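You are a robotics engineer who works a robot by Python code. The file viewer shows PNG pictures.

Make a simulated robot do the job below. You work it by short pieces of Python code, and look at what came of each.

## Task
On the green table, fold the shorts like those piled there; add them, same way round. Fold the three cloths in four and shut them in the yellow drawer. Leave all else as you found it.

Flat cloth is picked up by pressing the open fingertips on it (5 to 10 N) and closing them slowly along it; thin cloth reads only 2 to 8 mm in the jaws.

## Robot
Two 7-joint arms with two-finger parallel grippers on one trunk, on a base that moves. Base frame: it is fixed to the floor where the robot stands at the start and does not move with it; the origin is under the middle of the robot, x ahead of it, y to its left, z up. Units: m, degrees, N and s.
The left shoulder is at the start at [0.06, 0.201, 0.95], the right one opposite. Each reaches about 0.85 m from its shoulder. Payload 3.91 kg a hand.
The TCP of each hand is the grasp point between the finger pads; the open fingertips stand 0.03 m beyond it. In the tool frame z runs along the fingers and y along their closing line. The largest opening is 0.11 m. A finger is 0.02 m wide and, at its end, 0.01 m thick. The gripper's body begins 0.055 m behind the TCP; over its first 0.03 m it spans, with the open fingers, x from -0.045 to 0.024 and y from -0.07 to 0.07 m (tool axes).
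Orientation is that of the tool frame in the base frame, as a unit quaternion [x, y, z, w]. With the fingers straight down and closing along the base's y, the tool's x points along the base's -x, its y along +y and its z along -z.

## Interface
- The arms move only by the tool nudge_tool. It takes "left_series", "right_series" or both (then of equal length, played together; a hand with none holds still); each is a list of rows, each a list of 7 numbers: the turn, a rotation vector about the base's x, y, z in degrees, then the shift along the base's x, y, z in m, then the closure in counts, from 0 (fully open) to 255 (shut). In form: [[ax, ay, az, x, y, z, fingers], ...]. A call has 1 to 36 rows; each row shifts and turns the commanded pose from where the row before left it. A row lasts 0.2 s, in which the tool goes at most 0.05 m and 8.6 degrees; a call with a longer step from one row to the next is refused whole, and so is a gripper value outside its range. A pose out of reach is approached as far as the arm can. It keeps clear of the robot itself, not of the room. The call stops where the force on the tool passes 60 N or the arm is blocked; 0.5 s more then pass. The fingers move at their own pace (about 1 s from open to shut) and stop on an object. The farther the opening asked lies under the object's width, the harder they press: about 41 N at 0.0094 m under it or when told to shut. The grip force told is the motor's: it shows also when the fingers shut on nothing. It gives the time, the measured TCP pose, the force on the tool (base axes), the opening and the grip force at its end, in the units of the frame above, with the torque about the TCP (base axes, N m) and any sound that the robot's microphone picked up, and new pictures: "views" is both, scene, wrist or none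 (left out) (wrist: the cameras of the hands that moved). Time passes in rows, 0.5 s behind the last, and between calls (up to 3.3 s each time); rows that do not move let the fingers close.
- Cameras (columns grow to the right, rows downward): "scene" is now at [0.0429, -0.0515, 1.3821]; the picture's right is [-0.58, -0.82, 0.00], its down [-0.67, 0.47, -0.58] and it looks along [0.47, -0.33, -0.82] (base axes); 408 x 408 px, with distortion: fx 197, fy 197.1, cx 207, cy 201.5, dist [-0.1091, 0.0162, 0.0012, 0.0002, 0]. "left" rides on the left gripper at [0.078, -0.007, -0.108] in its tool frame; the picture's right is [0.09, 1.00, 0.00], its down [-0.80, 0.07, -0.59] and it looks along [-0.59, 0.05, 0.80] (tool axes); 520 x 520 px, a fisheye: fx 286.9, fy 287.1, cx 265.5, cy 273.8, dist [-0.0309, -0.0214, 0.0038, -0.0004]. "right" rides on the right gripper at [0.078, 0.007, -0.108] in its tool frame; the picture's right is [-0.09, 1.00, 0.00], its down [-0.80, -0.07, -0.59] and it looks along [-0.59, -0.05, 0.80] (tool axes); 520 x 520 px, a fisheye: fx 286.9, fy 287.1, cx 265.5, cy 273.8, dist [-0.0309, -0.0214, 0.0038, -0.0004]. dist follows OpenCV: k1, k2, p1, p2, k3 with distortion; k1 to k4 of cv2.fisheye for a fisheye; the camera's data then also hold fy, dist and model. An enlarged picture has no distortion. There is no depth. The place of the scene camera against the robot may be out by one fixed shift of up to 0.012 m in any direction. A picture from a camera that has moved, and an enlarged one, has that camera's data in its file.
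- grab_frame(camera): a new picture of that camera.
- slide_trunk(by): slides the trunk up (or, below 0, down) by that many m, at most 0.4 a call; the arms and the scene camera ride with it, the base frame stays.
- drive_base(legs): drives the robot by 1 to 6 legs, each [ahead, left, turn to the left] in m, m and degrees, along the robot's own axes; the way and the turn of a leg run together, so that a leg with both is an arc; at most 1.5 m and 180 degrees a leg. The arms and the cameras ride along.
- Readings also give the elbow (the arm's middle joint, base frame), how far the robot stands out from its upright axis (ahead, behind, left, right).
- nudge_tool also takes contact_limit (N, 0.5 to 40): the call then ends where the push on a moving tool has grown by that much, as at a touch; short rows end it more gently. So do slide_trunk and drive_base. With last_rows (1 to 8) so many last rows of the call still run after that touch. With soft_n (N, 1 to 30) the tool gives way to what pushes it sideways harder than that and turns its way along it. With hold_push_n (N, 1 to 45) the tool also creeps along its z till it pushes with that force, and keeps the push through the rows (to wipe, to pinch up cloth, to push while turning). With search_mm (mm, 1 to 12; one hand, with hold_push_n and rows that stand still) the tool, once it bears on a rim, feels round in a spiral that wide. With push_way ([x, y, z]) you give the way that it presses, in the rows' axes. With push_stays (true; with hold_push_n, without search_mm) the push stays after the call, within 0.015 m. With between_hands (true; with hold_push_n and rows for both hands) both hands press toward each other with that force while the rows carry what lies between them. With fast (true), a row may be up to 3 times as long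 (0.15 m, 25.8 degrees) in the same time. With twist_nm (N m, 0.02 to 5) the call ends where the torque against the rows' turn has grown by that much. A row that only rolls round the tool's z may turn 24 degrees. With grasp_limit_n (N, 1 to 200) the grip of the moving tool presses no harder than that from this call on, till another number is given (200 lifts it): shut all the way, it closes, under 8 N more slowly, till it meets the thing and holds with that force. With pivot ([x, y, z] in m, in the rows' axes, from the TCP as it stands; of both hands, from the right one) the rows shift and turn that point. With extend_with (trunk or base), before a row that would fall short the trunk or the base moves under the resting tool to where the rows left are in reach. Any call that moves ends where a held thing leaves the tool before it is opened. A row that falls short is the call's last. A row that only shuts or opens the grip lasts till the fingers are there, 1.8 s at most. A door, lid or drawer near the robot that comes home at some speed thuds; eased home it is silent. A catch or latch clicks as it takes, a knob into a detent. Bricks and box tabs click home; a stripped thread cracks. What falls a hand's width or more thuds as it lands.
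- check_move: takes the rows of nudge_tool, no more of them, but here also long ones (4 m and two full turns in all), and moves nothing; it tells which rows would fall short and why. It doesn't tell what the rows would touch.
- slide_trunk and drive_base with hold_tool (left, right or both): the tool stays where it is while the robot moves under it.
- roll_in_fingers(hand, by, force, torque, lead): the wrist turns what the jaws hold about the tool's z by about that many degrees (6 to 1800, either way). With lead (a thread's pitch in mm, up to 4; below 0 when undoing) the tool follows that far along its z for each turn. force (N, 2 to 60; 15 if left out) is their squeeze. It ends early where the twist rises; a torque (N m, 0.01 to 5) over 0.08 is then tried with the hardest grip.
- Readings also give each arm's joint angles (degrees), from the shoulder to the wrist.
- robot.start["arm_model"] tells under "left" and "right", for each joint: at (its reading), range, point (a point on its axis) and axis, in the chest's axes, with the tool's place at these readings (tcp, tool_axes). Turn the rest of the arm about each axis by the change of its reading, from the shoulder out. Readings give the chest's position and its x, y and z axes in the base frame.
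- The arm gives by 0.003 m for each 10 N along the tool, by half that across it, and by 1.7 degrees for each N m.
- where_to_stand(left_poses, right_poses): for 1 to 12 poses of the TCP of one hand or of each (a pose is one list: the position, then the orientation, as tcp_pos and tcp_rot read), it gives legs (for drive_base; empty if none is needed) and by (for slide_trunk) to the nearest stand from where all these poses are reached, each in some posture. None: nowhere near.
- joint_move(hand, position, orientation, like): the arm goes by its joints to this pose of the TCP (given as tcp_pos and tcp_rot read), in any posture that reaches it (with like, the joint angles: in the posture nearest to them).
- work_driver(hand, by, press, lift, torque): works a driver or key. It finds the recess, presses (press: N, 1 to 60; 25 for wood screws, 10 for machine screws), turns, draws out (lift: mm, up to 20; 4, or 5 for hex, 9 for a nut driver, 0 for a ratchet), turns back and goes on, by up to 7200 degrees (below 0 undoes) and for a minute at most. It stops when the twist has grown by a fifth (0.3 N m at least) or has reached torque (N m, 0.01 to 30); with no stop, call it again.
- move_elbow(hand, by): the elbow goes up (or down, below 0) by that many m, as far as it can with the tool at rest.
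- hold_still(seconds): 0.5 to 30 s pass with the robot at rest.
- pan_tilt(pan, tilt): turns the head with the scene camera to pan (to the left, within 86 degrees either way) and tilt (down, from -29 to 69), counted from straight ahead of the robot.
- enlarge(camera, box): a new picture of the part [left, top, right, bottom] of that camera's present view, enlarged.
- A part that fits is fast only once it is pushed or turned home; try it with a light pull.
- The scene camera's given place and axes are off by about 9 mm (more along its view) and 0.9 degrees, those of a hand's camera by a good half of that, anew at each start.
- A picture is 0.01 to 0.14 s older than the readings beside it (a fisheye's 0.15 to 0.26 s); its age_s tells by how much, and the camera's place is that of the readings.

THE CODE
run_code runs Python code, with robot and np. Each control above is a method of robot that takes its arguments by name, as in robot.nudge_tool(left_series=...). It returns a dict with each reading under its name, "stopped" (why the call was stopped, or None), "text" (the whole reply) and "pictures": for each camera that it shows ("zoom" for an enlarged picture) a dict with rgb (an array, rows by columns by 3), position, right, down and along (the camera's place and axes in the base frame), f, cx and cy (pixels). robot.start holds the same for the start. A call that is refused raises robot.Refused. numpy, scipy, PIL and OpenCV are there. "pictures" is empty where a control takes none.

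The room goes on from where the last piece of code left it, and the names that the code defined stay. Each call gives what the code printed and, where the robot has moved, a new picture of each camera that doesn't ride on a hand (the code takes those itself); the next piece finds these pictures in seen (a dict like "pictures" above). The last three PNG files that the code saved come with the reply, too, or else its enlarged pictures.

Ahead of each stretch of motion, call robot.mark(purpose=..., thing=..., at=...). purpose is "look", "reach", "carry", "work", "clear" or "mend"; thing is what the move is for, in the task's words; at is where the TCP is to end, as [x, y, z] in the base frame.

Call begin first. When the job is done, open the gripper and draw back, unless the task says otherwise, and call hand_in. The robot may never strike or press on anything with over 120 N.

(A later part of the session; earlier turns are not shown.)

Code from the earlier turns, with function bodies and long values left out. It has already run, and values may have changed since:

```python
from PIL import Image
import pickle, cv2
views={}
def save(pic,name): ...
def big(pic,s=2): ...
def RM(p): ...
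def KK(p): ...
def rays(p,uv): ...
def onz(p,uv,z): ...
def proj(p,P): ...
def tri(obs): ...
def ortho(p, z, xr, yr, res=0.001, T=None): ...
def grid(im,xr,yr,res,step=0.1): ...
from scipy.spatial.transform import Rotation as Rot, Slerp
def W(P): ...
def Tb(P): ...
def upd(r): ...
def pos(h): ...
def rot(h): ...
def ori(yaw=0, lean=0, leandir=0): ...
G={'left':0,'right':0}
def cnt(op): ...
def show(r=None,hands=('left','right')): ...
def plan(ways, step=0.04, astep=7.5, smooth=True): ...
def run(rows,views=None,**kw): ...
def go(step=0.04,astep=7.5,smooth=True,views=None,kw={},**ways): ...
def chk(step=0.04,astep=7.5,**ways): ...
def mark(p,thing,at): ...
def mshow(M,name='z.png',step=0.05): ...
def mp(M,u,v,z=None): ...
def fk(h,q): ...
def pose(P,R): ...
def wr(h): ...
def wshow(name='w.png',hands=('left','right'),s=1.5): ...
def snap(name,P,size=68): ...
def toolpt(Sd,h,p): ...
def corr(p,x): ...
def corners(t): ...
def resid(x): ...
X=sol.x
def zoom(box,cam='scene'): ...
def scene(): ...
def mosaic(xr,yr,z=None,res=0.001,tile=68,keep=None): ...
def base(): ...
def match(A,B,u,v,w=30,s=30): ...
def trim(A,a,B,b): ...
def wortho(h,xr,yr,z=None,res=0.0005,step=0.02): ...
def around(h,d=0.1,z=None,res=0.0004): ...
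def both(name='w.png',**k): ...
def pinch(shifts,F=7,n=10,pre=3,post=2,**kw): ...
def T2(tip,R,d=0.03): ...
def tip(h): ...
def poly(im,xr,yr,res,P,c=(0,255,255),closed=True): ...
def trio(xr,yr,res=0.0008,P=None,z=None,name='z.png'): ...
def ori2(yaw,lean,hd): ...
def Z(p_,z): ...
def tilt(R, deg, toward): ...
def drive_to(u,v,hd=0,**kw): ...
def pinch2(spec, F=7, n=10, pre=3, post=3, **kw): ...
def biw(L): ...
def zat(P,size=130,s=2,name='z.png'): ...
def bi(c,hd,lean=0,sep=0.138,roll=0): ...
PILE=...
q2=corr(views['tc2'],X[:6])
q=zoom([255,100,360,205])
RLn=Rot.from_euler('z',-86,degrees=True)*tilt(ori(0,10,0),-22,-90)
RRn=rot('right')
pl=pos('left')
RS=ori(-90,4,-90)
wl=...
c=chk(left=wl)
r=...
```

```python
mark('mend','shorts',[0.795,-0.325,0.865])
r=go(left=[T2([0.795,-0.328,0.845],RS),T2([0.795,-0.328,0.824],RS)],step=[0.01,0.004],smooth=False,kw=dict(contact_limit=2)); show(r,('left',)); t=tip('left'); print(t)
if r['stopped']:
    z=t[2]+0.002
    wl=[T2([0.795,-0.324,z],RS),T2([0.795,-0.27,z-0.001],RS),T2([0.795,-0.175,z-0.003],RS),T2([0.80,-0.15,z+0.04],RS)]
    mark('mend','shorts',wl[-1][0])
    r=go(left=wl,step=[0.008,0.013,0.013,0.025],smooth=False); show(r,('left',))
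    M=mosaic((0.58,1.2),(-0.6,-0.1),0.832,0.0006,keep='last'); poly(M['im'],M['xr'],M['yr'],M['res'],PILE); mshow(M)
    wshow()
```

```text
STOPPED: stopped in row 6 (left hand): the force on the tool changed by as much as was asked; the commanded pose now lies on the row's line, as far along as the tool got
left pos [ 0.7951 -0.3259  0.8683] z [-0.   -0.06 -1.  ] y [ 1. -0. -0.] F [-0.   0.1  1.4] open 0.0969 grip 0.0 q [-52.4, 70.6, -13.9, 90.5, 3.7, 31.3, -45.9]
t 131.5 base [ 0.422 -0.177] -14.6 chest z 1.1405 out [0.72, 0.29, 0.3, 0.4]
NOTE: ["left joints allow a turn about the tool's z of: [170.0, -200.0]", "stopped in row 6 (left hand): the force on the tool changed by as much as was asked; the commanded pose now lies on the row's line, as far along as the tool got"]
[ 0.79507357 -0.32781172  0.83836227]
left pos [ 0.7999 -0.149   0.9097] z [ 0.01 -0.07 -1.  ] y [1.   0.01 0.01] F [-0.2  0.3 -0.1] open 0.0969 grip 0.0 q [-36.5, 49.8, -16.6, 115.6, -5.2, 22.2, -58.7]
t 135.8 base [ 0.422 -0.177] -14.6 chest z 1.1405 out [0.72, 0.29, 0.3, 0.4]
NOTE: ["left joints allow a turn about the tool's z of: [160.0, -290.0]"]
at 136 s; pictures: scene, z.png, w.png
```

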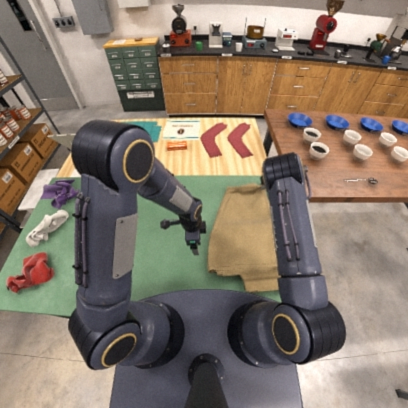

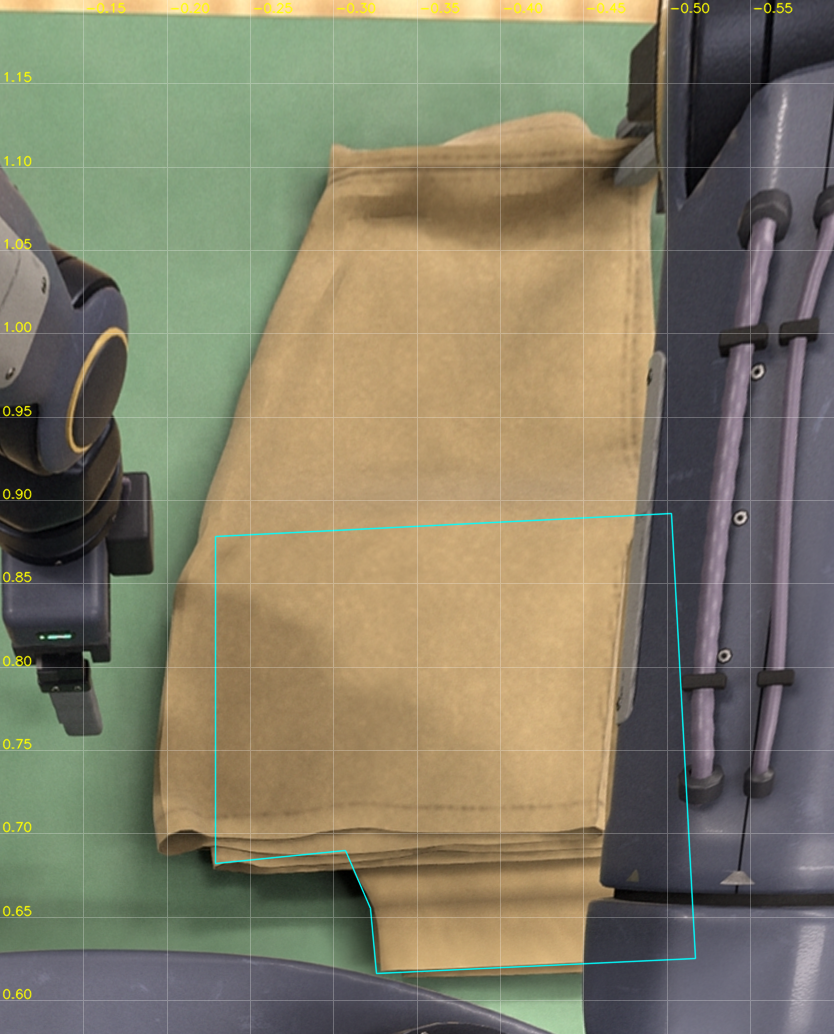

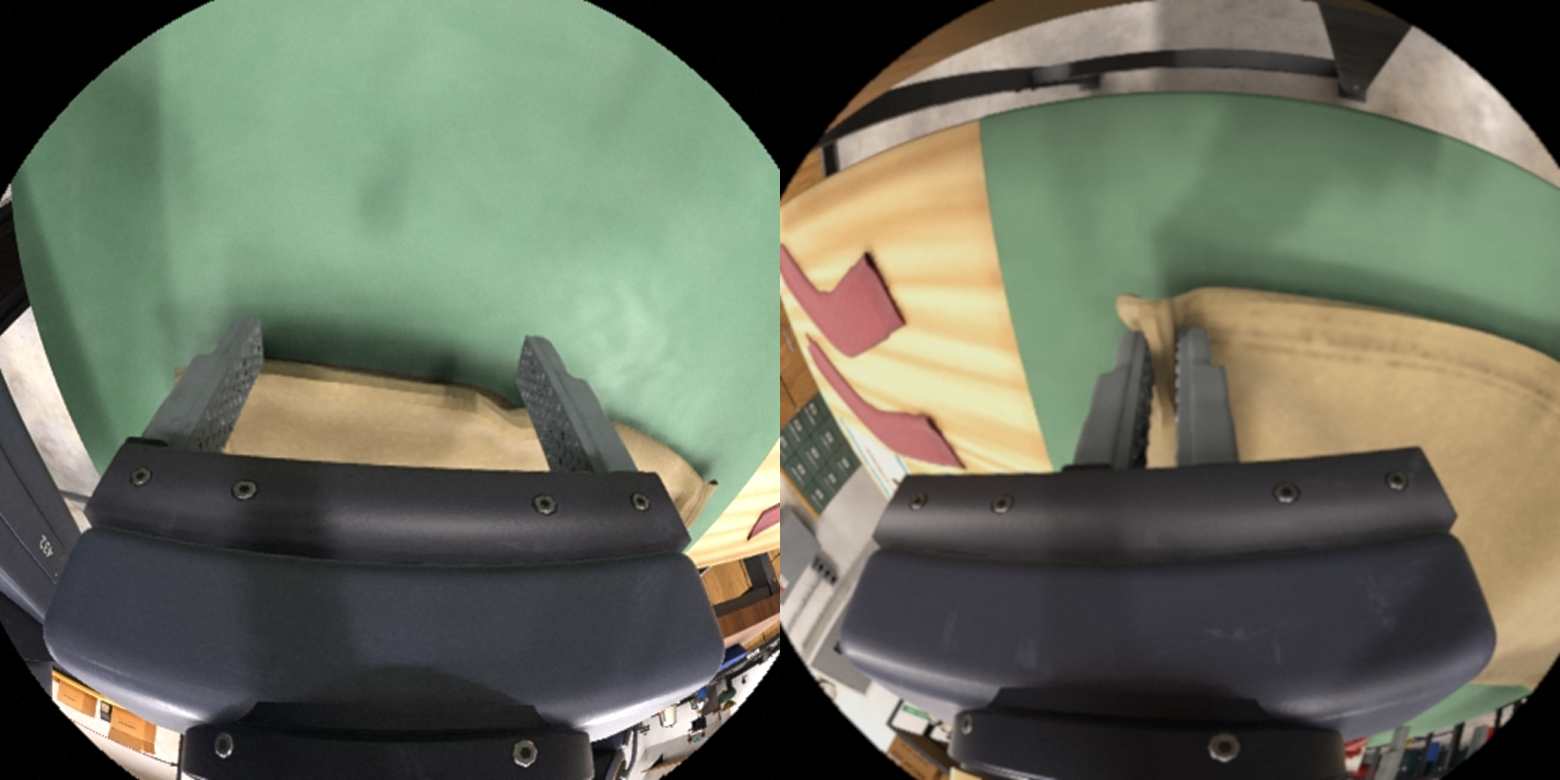

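```python
RS2=ori(-90,14,-90)
wl=[T2([0.785,-0.26,0.885],RS2),T2([0.78,-0.375,0.862],RS2),T2([0.78,-0.385,0.843],RS2)]
c=chk(left=wl+[T2([0.78,-0.415,0.84],RS2)]); print(c)
if c.startswith('every'):
    mark('work','shorts',wl[-1][0]+[0,-0.025,0])
    r=go(left=wl,step=[0.04,0.04,0.015])
    d=list(map(float,W([-0.001,-0.005,0])))
    r=run({'left':[[0,0,0,0,0,0,G['left']]]*3+[[0,0,0,*d,G['left']]]*5},hold_push_n=2.5,push_way=[0,0,-1]); show(r,('left',)); print(tip('left'))
    M=mosaic((0.58,1.2),(-0.6,-0.1),0.836,0.0006,keep='last'); poly(M['im'],M['xr'],M['yr'],M['res'],PILE); mshow(M)
    wshow()
```

```text
every row is in reach
left pos [ 0.7757 -0.4013  0.8688] z [-0.   -0.24 -0.97] y [ 1.  0. -0.] F [0.5 1.9 2.3] open 0.0969 grip 0.1 q [-52.2, 73.3, -6.8, 85.9, 5.5, 25.3, -43.9]
t 140.3 base [ 0.422 -0.177] -14.6 chest z 1.1403 out [0.72, 0.29, 0.3, 0.4]
NOTE: ["left joints allow a turn about the tool's z of: [170.0, -90.0]"]
[ 0.77564137 -0.40852043  0.83968173]
at 140 s; pictures: scene, z.png, w.png
```

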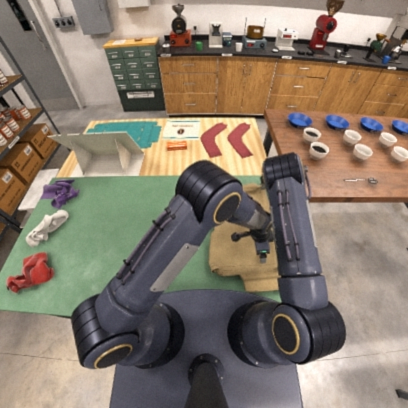

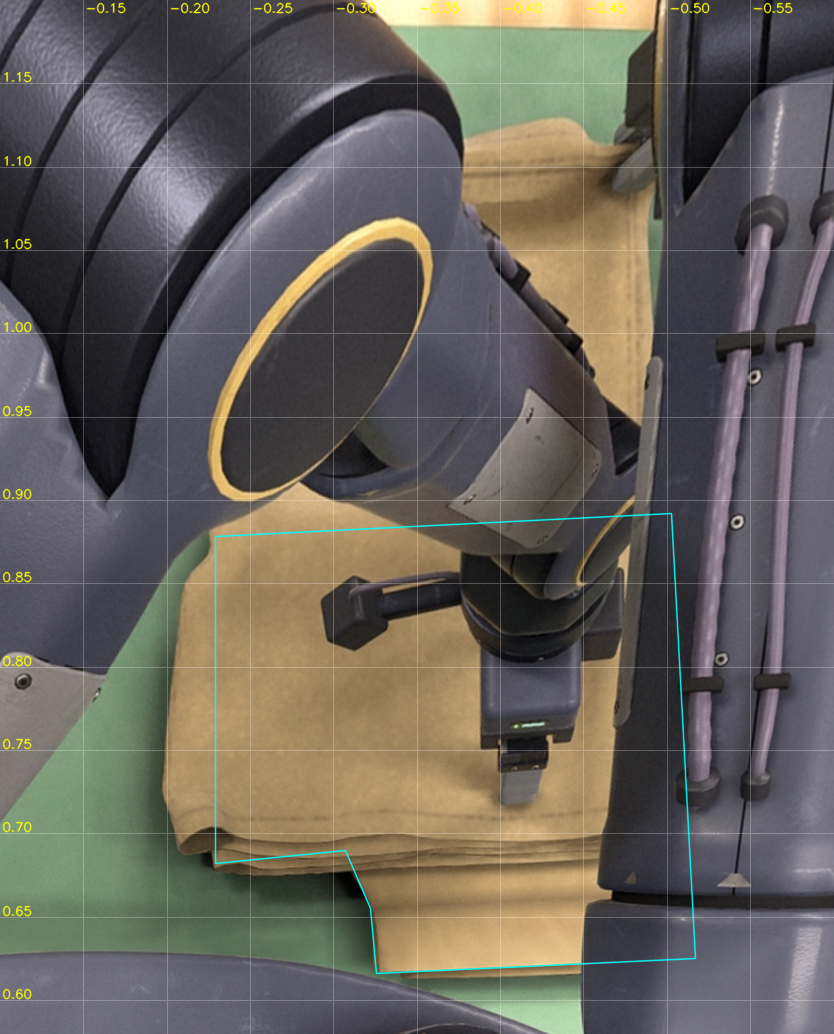

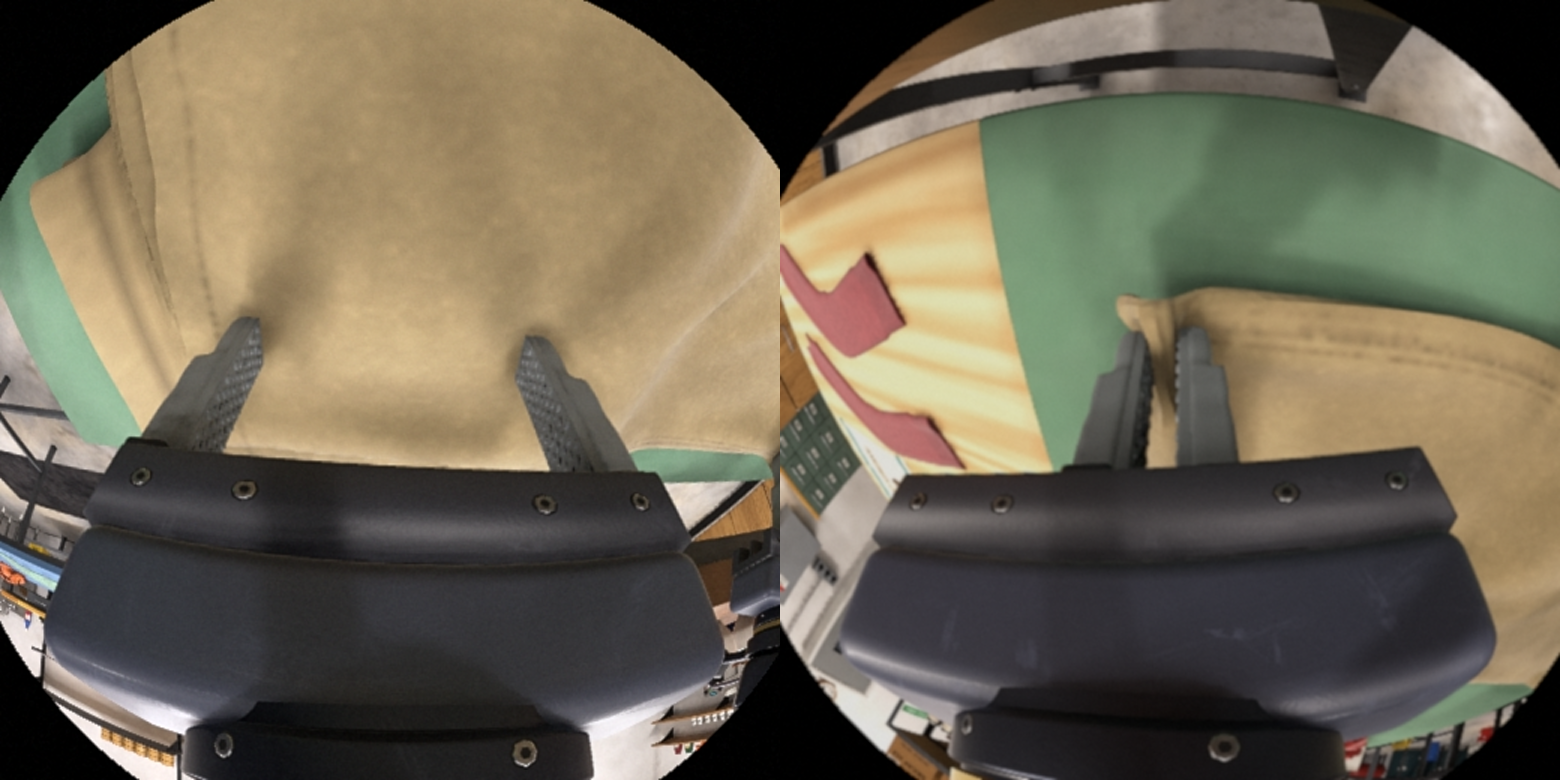

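```python
RG=Rot.from_euler('z',-87,degrees=True)*tilt(ori(0,14,0),-4,-90)
wl=[(pos('left')+[0,0.003,0.03],None,None),T2([0.93,-0.335,0.90],RG)+(70,),T2([1.10,-0.325,0.858],RG)+(cnt(0.065),)]
c=chk(left=wl); print(c)
if not c.startswith('every'):
    for le in (10,15,20):
        RG=Rot.from_euler('z',-87,degrees=True)*tilt(ori(0,20,0),-le,-90)
        wl=[(pos('left')+[0,0.003,0.03],None,None),T2([0.93,-0.335,0.90],RG)+(70,),T2([1.10,-0.325,0.858],RG)+(cnt(0.065),)]
        print(le,chk(left=wl))
```

```text
left hand would fall short: row 10 (row 10: joint 4 at its end (1 is at the shoulder); short by 0.014 m and 0.0 degrees; no clear posture reaches the last pose from here; it does with the base 0.1 m ahead and 0.0 to the left; it does with the tool turned by [-6.0, -29.0, 7.0] degrees about the base axes; with extend_with the robot looks for a place from which the rows are in reach)
10 every row is in reach
15 every row is in reach
20 every row is in reach
at 140 s; pictures: scene
```

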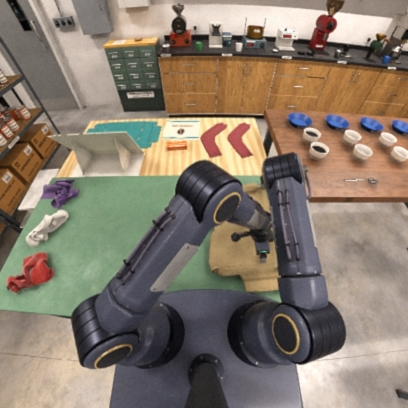

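```python
RG=Rot.from_euler('z',-87,degrees=True)*tilt(ori(0,20,0),-11,-90)
wl=[(pos('left')+[0,0.003,0.03],None,None),T2([0.93,-0.325,0.90],RG)+(70,),T2([1.095,-0.305,0.852],RG)+(cnt(0.065),)]
mark('reach','shorts',wl[-1][0])
r=go(left=wl,step=0.035); show(r,('left',))
def one(h,d=0.1,z=None,name='w.png',box=[120,60,400,340]):
    im=around(h,d=d,z=z,res=2*d/800); q=zoom(box,h); views['z'+h]=q
    Image.fromarray(np.hstack([im[:800,:800],cv2.resize(q['rgb'],(800,800),interpolation=cv2.INTER_CUBIC)])).save(name)
one('left',z=0.805)
```

```text
left pos [ 1.0894 -0.2955  0.8784] z [ 0.19 -0.33 -0.92] y [0.98 0.05 0.18] F [-0.7 -0.1 -0.1] open 0.0648 grip 0.1 q [-20.4, 86.3, -3.8, 36.7, -1.0, 46.4, -68.8]
t 143.0 base [ 0.422 -0.177] -14.6 chest z 1.1403 out [0.72, 0.29, 0.29, 0.4]
NOTE: ["left joints allow a turn about the tool's z of: [110.0, -260.0]"]
at 143 s; pictures: scene, w.png
```

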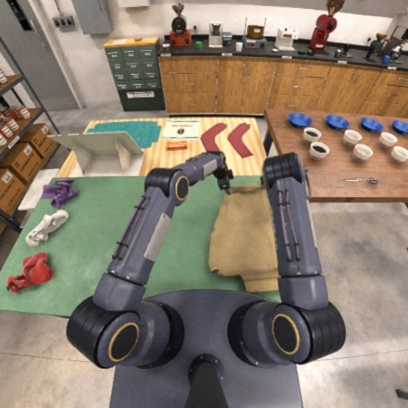

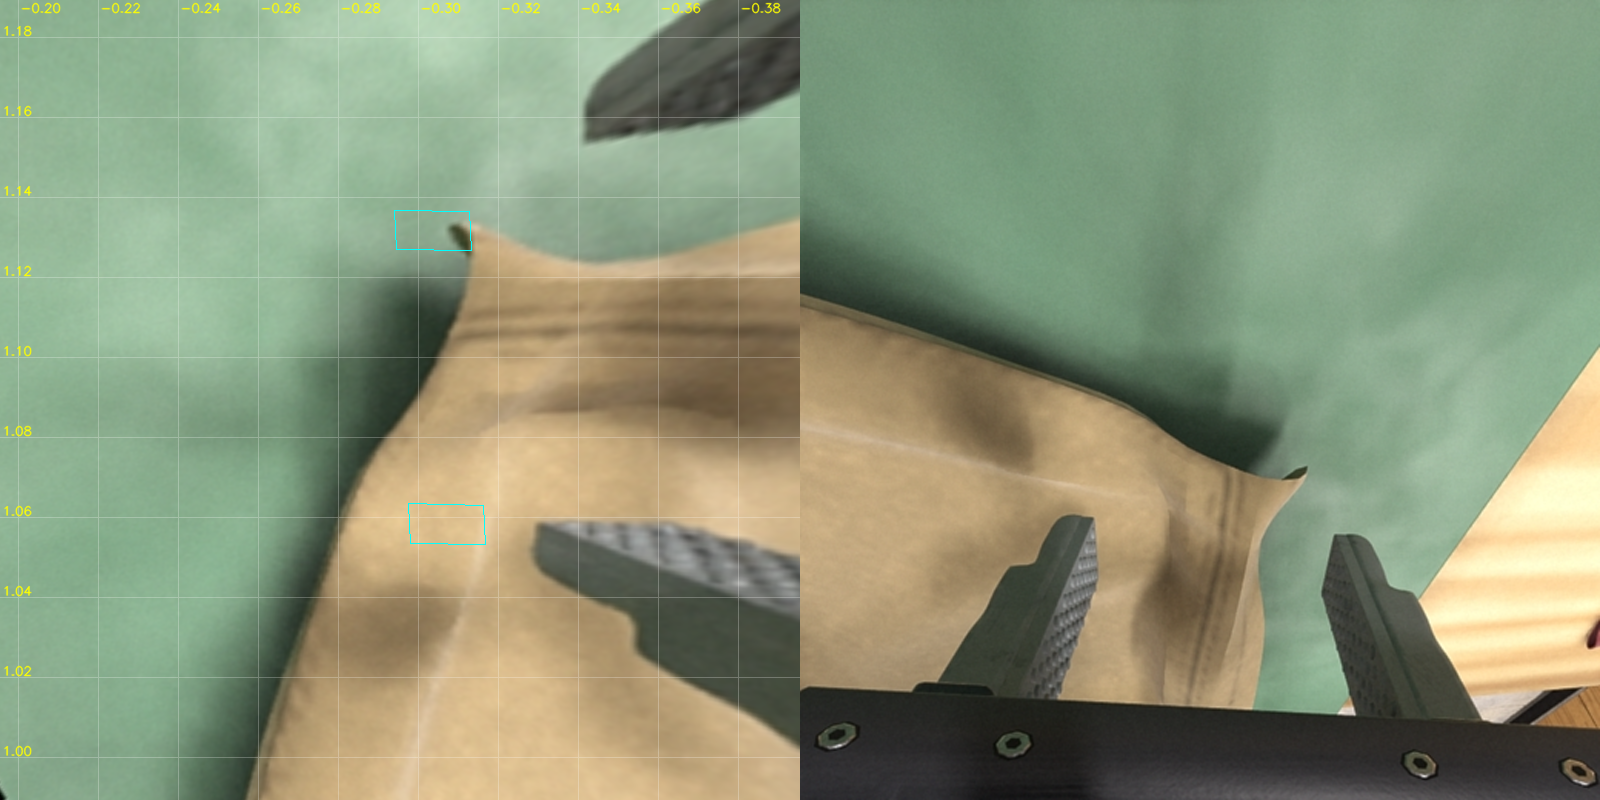

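```python
mark('reach','shorts',[1.105,-0.335,0.835])
r=drive_to(0.495,-0.177,0,hold_tool='both'); show(r)
RG=Rot.from_euler('z',-87,degrees=True)*tilt(ori(0,16,0),5,-90)
wl=[T2([1.104,-0.343,0.835],RG)+(cnt(0.06),),T2([1.104,-0.345,0.815],RG)]
c=chk(left=wl+[T2([1.098,-0.345,0.803],tilt(RG,5,180))]); print(c)
if c.startswith('every'):
    r=go(left=wl,step=[0.025,0.015]); show(r,('left',))
    one('left',z=0.805)
```

```text
left pos [ 1.0892 -0.2957  0.8793] z [ 0.19 -0.33 -0.92] y [0.98 0.05 0.19] F [0.2 0.  0.1] open 0.0648 grip 0.2 q [-24.4, 75.1, -4.5, 63.9, -1.5, 30.5, -65.1]
right pos [ 1.0972 -0.4813  0.8663] z [ 0.37  0.09 -0.93] y [-0.93 -0.07 -0.37] F [-1.2 -1.2  0.4] open 0.0097 grip 37.7 q [-9.9, 64.4, -42.6, 81.9, -117.2, -29.4, 23.2]
t 145.1 base [ 0.493 -0.177] -14.8 chest z 1.1402 out [0.64, 0.29, 0.29, 0.4]
left hand would fall short: row 4 (row 4: joint 4 at its end (1 is at the shoulder); short by 0.007 m and 2.0 degrees; the last pose is in reach with the trunk moved by -0.05 m; with extend_with the robot looks for a place from which the rows are in reach)
at 145 s; pictures: scene
```

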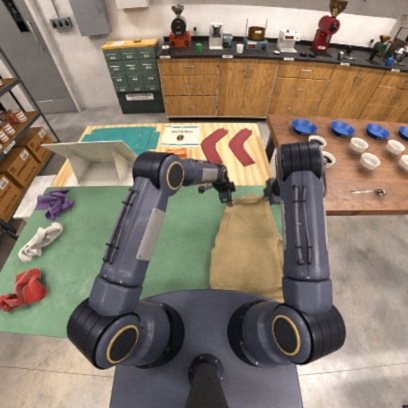

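```python
RG=Rot.from_euler('z',-87,degrees=True)*tilt(ori(0,22,0),4.5,-90)
wl=[T2([1.104,-0.345,0.835],RG)+(cnt(0.06),),T2([1.104,-0.348,0.816],RG)]
c=chk(left=wl+[T2([1.095,-0.348,0.803],tilt(RG,4,180))]); print(c)
if c.startswith('every'):
    r=go(left=wl,step=[0.025,0.015]); show(r,('left',))
    one('left',z=0.805)
```

```text
every row is in reach
left pos [ 1.1063 -0.337   0.8438] z [-0.05 -0.38 -0.92] y [ 1.    0.05 -0.08] F [0.2 0.1 0. ] open 0.0597 grip 0.0 q [-20.9, 94.1, 0.9, 28.1, 2.3, 59.1, -65.1]
t 146.4 base [ 0.493 -0.177] -14.8 chest z 1.1402 out [0.68, 0.29, 0.29, 0.4]
NOTE: ["left joints allow a turn about the tool's z of: [110.0, -240.0]"]
at 146 s; pictures: scene, w.png
```

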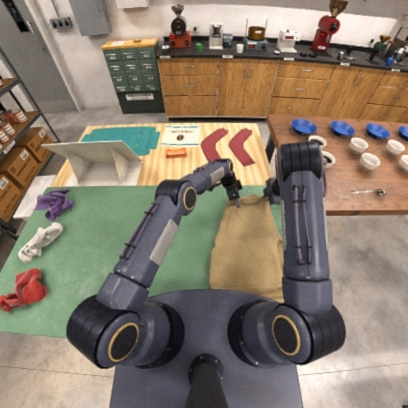

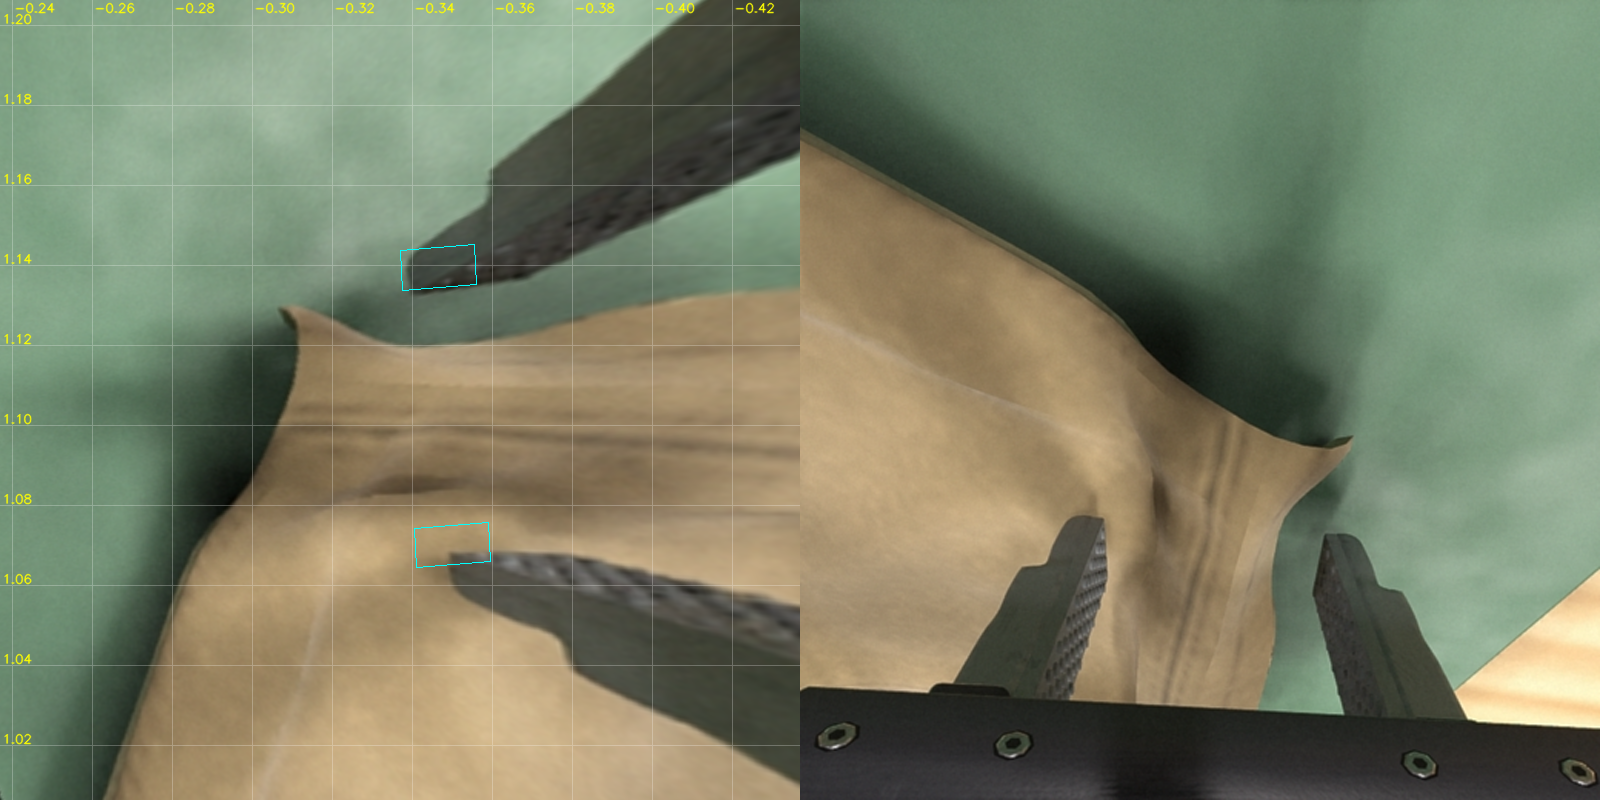

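```python
mark('work','shorts',[1.094,-0.34,0.835])
r=go(left=[T2([1.104,-0.352,0.800],RG)],step=0.004,kw=dict(contact_limit=2.5)); print(tip('left'),r['stopped'])
r=pinch2({'left':([-0.011,0,0],[0,4,0])},F=6,n=10,pre=2,push_way=[0,0,-1]); show(r); print(tip('left'),tip('right'))
one('left',z=0.805)
```

```text
[ 1.10439498 -0.35044327  0.80716193] stopped in row 5 (left hand): the force on the tool changed by as much as was asked; the commanded pose now lies on the row's line, as far along as the tool got
left pos [ 1.0955 -0.3395  0.8353] z [-0.11 -0.39 -0.92] y [ 0.99  0.06 -0.15] F [ 0.9 -0.6  5.9] open 0.0084 grip 37.8 q [-20.3, 96.8, 1.9, 24.3, 3.3, 63.6, -64.1]
right pos [ 1.0975 -0.4813  0.8661] z [ 0.37  0.09 -0.93] y [-0.93 -0.07 -0.37] F [-1.3 -0.4  0.4] open 0.0097 grip 37.8 q [-9.9, 64.5, -42.6, 81.8, -117.3, -29.4, 23.3]
t 150.9 base [ 0.493 -0.177] -14.8 chest z 1.1402 out [0.68, 0.29, 0.29, 0.4]
NOTE: ["left joints allow a turn about the tool's z of: [110.0, -240.0]"]
[ 1.09212152 -0.35111542  0.80783646] [ 1.10847274 -0.47855392  0.83832167]
at 151 s; pictures: scene, w.png
```

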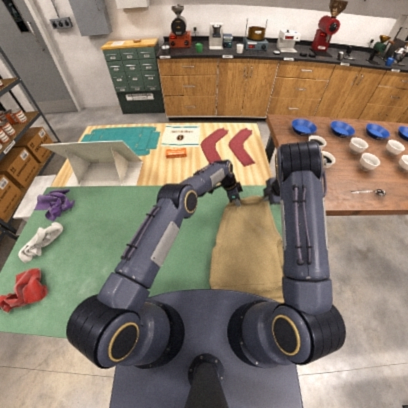

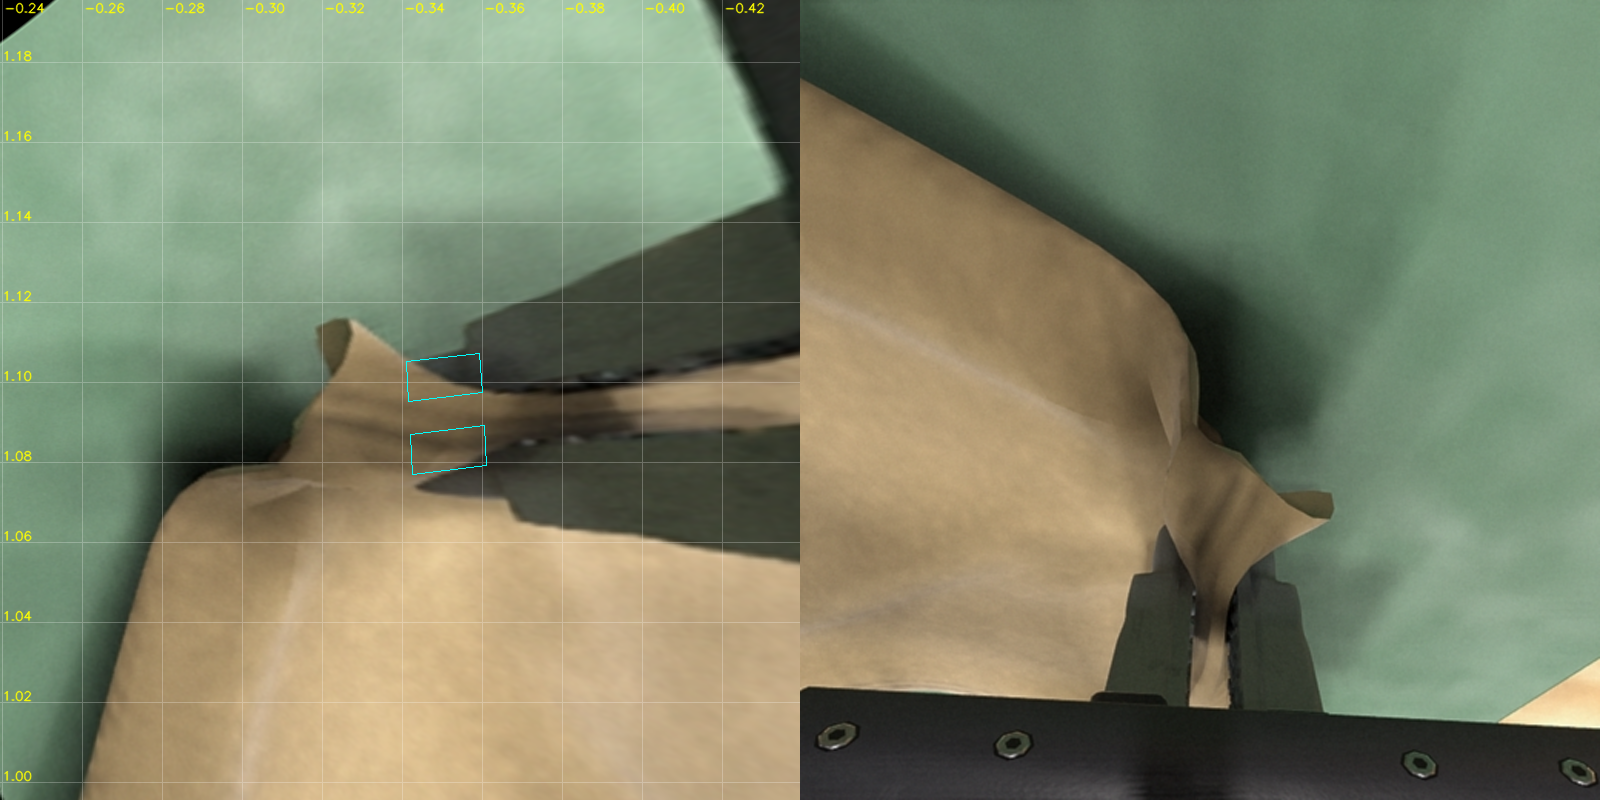

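```python
def bi2(c,hd,lean,sep=0.129,ll=16,rl=4):
    Rz=Rot.from_euler('z',hd,degrees=True); e=Rz.apply([1,0,0]); c=np.array(c,float)
    return (T2(c-e*sep/2,Rz*tilt(ori(0,ll,0),lean,-90)),T2(c+e*sep/2,Rz*tilt(ori(180,rl,180),lean,-90)))
def biw2(L):
    a=[bi2(*x) for x in L]; return dict(left=[x[0] for x in a],right=[x[1] for x in a])
w=biw2([([1.055,-0.416,0.935],-86,-12,0.129,20),([0.99,-0.418,1.01],-87,-25,0.129,18)])
w['left'].insert(0,T2([1.085,-0.351,0.85],tilt(rot('left'),7,0))); w['right'].insert(0,T2([1.096,-0.479,0.862],rot('right')))
c=chk(step=0.02,astep=5,**w); print(c)
if c.startswith('every'):
    mark('work','shorts',w['right'][-1][0])
    r=go(step=0.02,astep=5,**w); show(r)
    zat([0.88,-0.37,0.88],130); wshow()
```

```text
every row is in reach
left pos [ 0.9725 -0.3437  1.033 ] z [ 0.42 -0.28 -0.86] y [0.91 0.05 0.42] F [ 0.3 -0.5 -1.7] open 0.0081 grip 36.3 q [-56.8, 53.3, -20.8, 91.5, -8.9, 21.3, -40.0]
right pos [ 0.9808 -0.485   1.0373] z [ 0.41  0.09 -0.91] y [-0.91 -0.05 -0.42] F [-1.7 -0.3  0.6] open 0.0097 grip 38.0 q [-34.7, 34.3, -63.4, 109.7, -129.4, -33.0, 25.2]
t 154.0 base [ 0.493 -0.177] -14.8 chest z 1.1402 out [0.52, 0.29, 0.3, 0.41]
NOTE: ["left joints allow a turn about the tool's z of: [170.0, -270.0]", "right joints allow a turn about the tool's z of: [160.0, -220.0]"]
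at 154 s; pictures: scene, z.png, w.png
```

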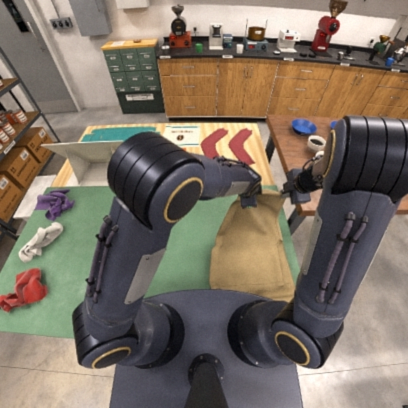

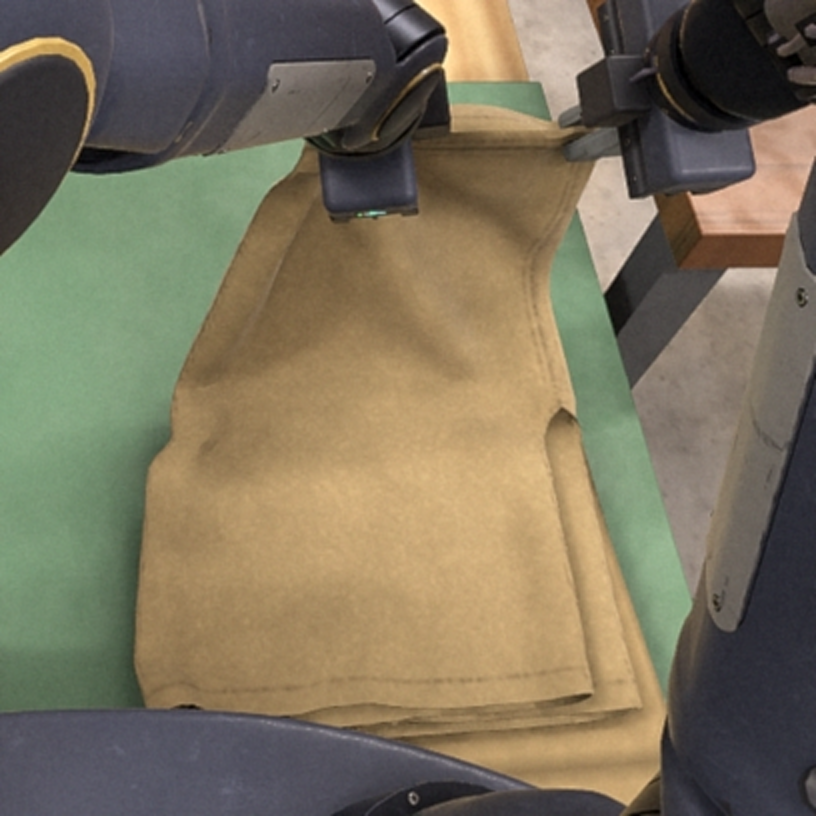

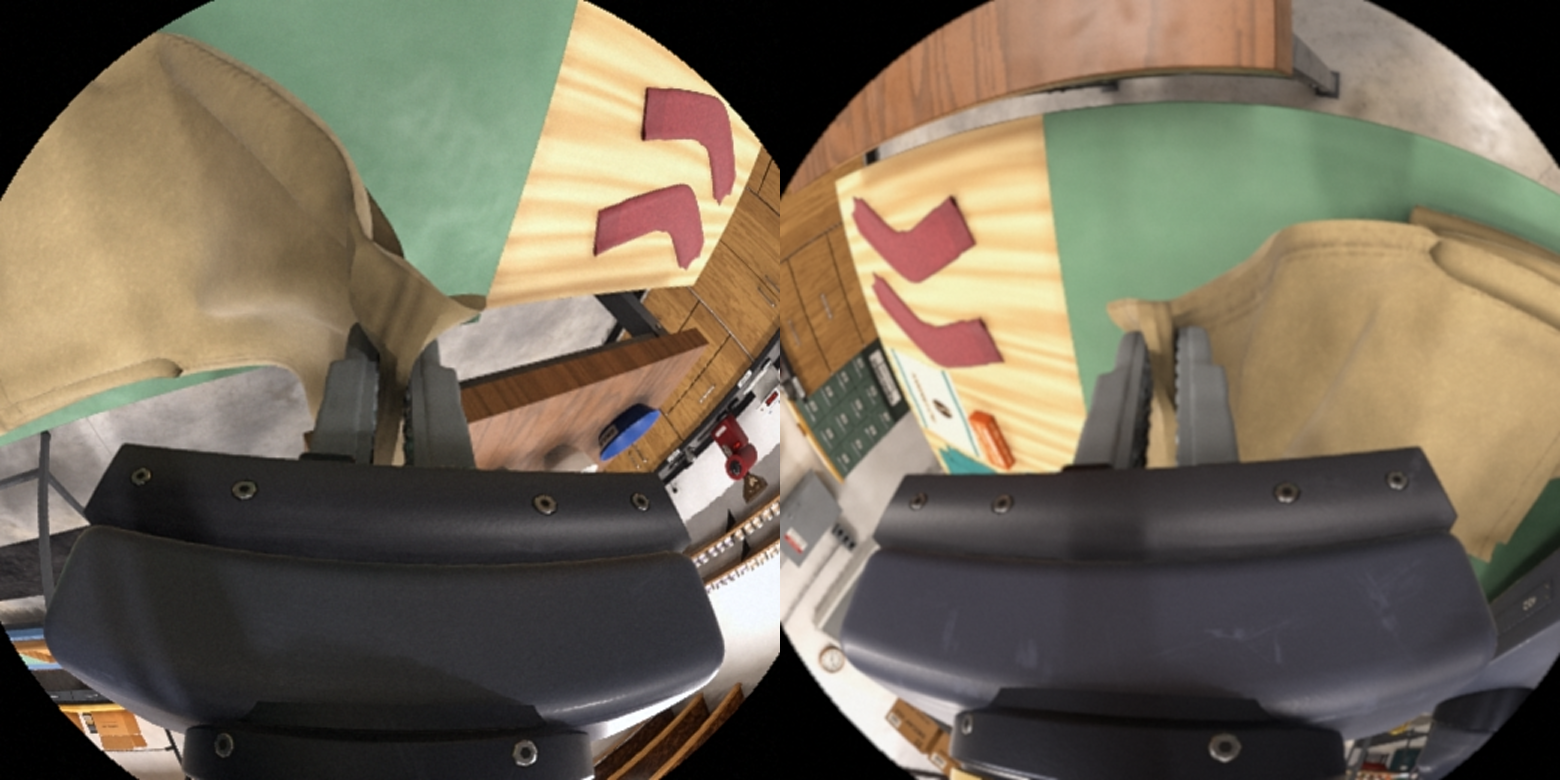

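```python
mark('work','shorts',pos('right')+[-0.175,0,0])
r=drive_to(0.493-0.175,-0.18,0); show(r); print(tip('left'),tip('right'))
zat([0.8,-0.37,0.88],130); wshow()
for le in (35,45,55):
    w=biw2([([0.77,-0.424,0.955],-87,-(25+le)/2,0.129,16),([0.705,-0.429,0.875],-87,-le,0.129,14)])
    print(le,chk(step=0.02,astep=5,**w)[:400])
```

```text
left pos [ 0.8039 -0.3479  1.0328] z [ 0.42 -0.28 -0.86] y [0.91 0.04 0.42] F [ 0.5 -0.6 -1.2] open 0.0081 grip 36.1 q [-56.8, 53.3, -20.7, 91.5, -8.8, 21.3, -40.0]
right pos [ 0.8123 -0.489   1.0369] z [ 0.41  0.09 -0.91] y [-0.91 -0.05 -0.42] F [-1.3 -0.   0.7] open 0.0097 grip 38.3 q [-34.7, 34.3, -63.3, 109.7, -129.4, -33.0, 25.2]
t 156.0 base [ 0.325 -0.179] -14.8 chest z 1.1402 out [0.52, 0.29, 0.3, 0.41]
[ 0.81643109 -0.35634008  1.0068517 ] [ 0.82469309 -0.4862348   1.0097205 ]
35 every row is in reach
45 every row is in reach
55 left hand would fall short: row 10 (row 10: the arm would meet the robot's body; short by 0.008 m and 1.0 degrees; the last pose is in reach with the trunk moved by -0.05 m; with extend_with the robot looks for a place from which the rows are in reach)
at 157 s; pictures: scene, z.png, w.png
```

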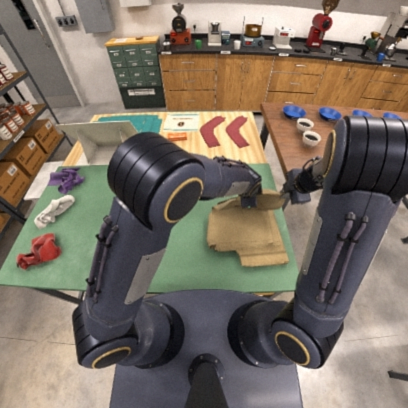

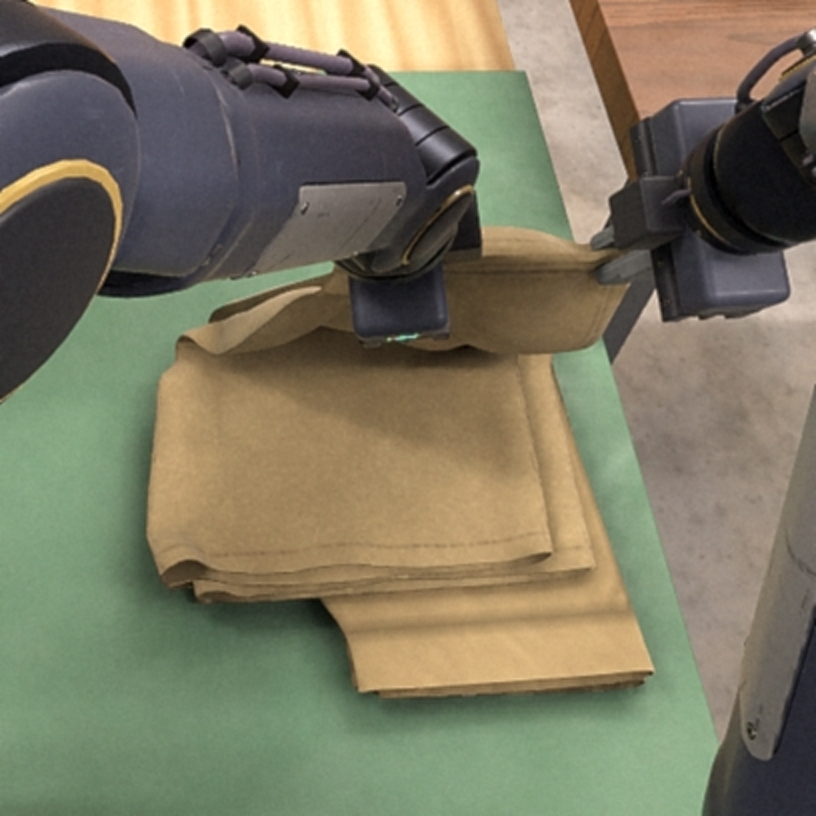

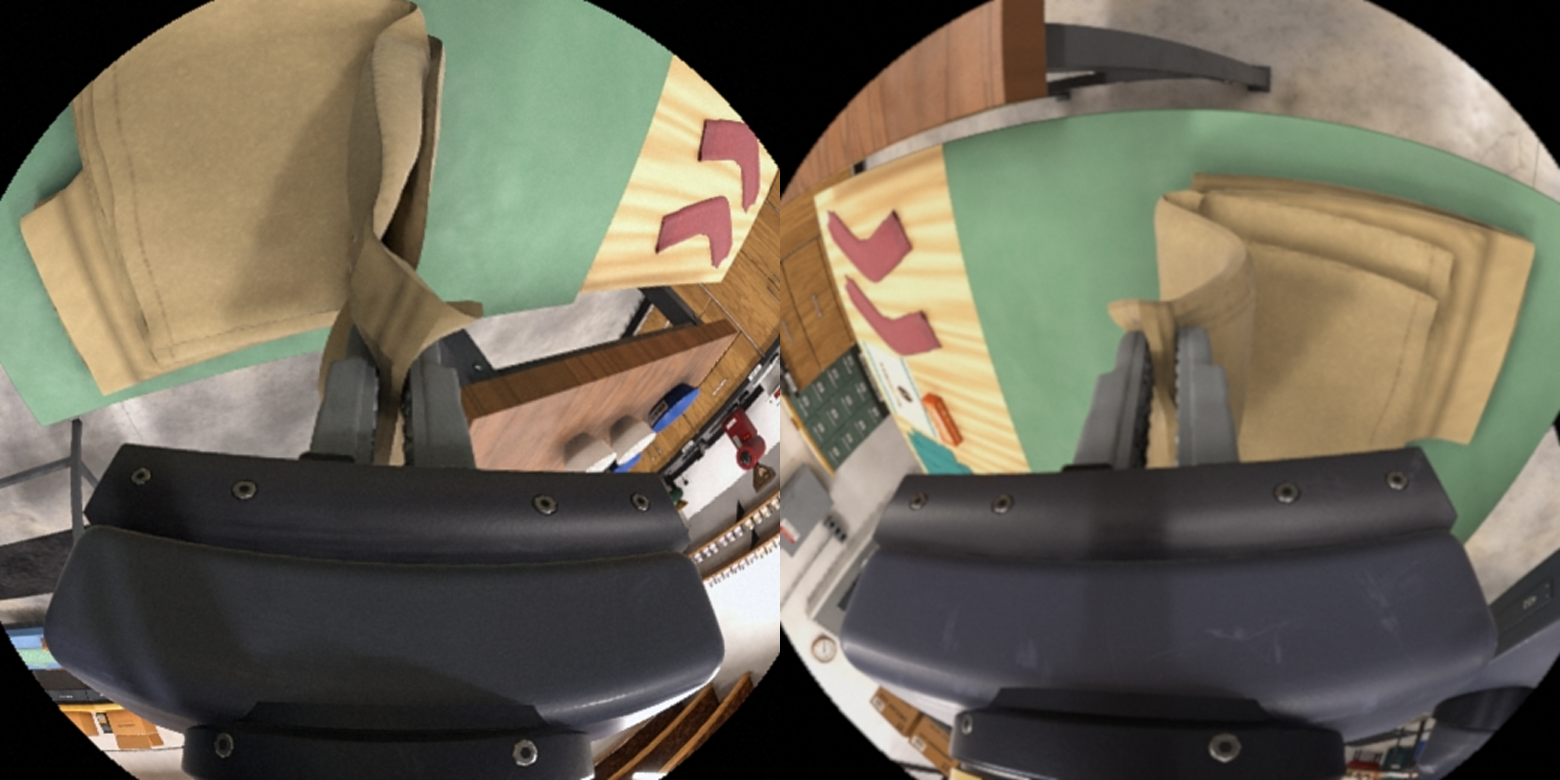

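```python
w=biw2([([0.79,-0.412,0.972],-87,-32,0.129,16),([0.75,-0.416,0.918],-87,-40,0.129,15),([0.718,-0.431,0.878],-87,-45,0.129,14)])
mark('work','shorts',w['right'][-1][0])
r=go(step=0.017,astep=5,**w); show(r)
zat([0.76,-0.37,0.86],130); wshow()
xr=(0.56,0.98);yr=(-0.58,-0.15)
ims=[poly(wortho(h,xr,yr,0.848,0.0006,0.05),xr,yr,0.0006,PILE) for h in('left','right')]; Image.fromarray(np.hstack(ims)).save('z2.png')
```

```text
left pos [ 0.6931 -0.3599  0.8982] z [ 0.7  -0.21 -0.68] y [0.7  0.04 0.71] F [ 0.2  0.3 -0.5] open 0.0081 grip 35.0 q [-91.7, 82.8, -35.6, 107.8, 50.2, -12.8, -62.8]
right pos [ 0.7    -0.498   0.8998] z [ 0.7   0.11 -0.7 ] y [-0.7  -0.04 -0.71] F [-2.  -1.6  1. ] open 0.0097 grip 37.4 q [3.0, 49.1, -43.3, 137.0, -44.5, -61.2, -80.3]
t 160.5 base [ 0.325 -0.179] -14.8 chest z 1.1405 out [0.41, 0.29, 0.29, 0.42]
NOTE: ["left joints allow a turn about the tool's z of: [0.0, -330.0]", "right joints allow a turn about the tool's z of: [360.0, -60.0]"]
at 161 s; pictures: scene, z.png, w.png, z2.png
```

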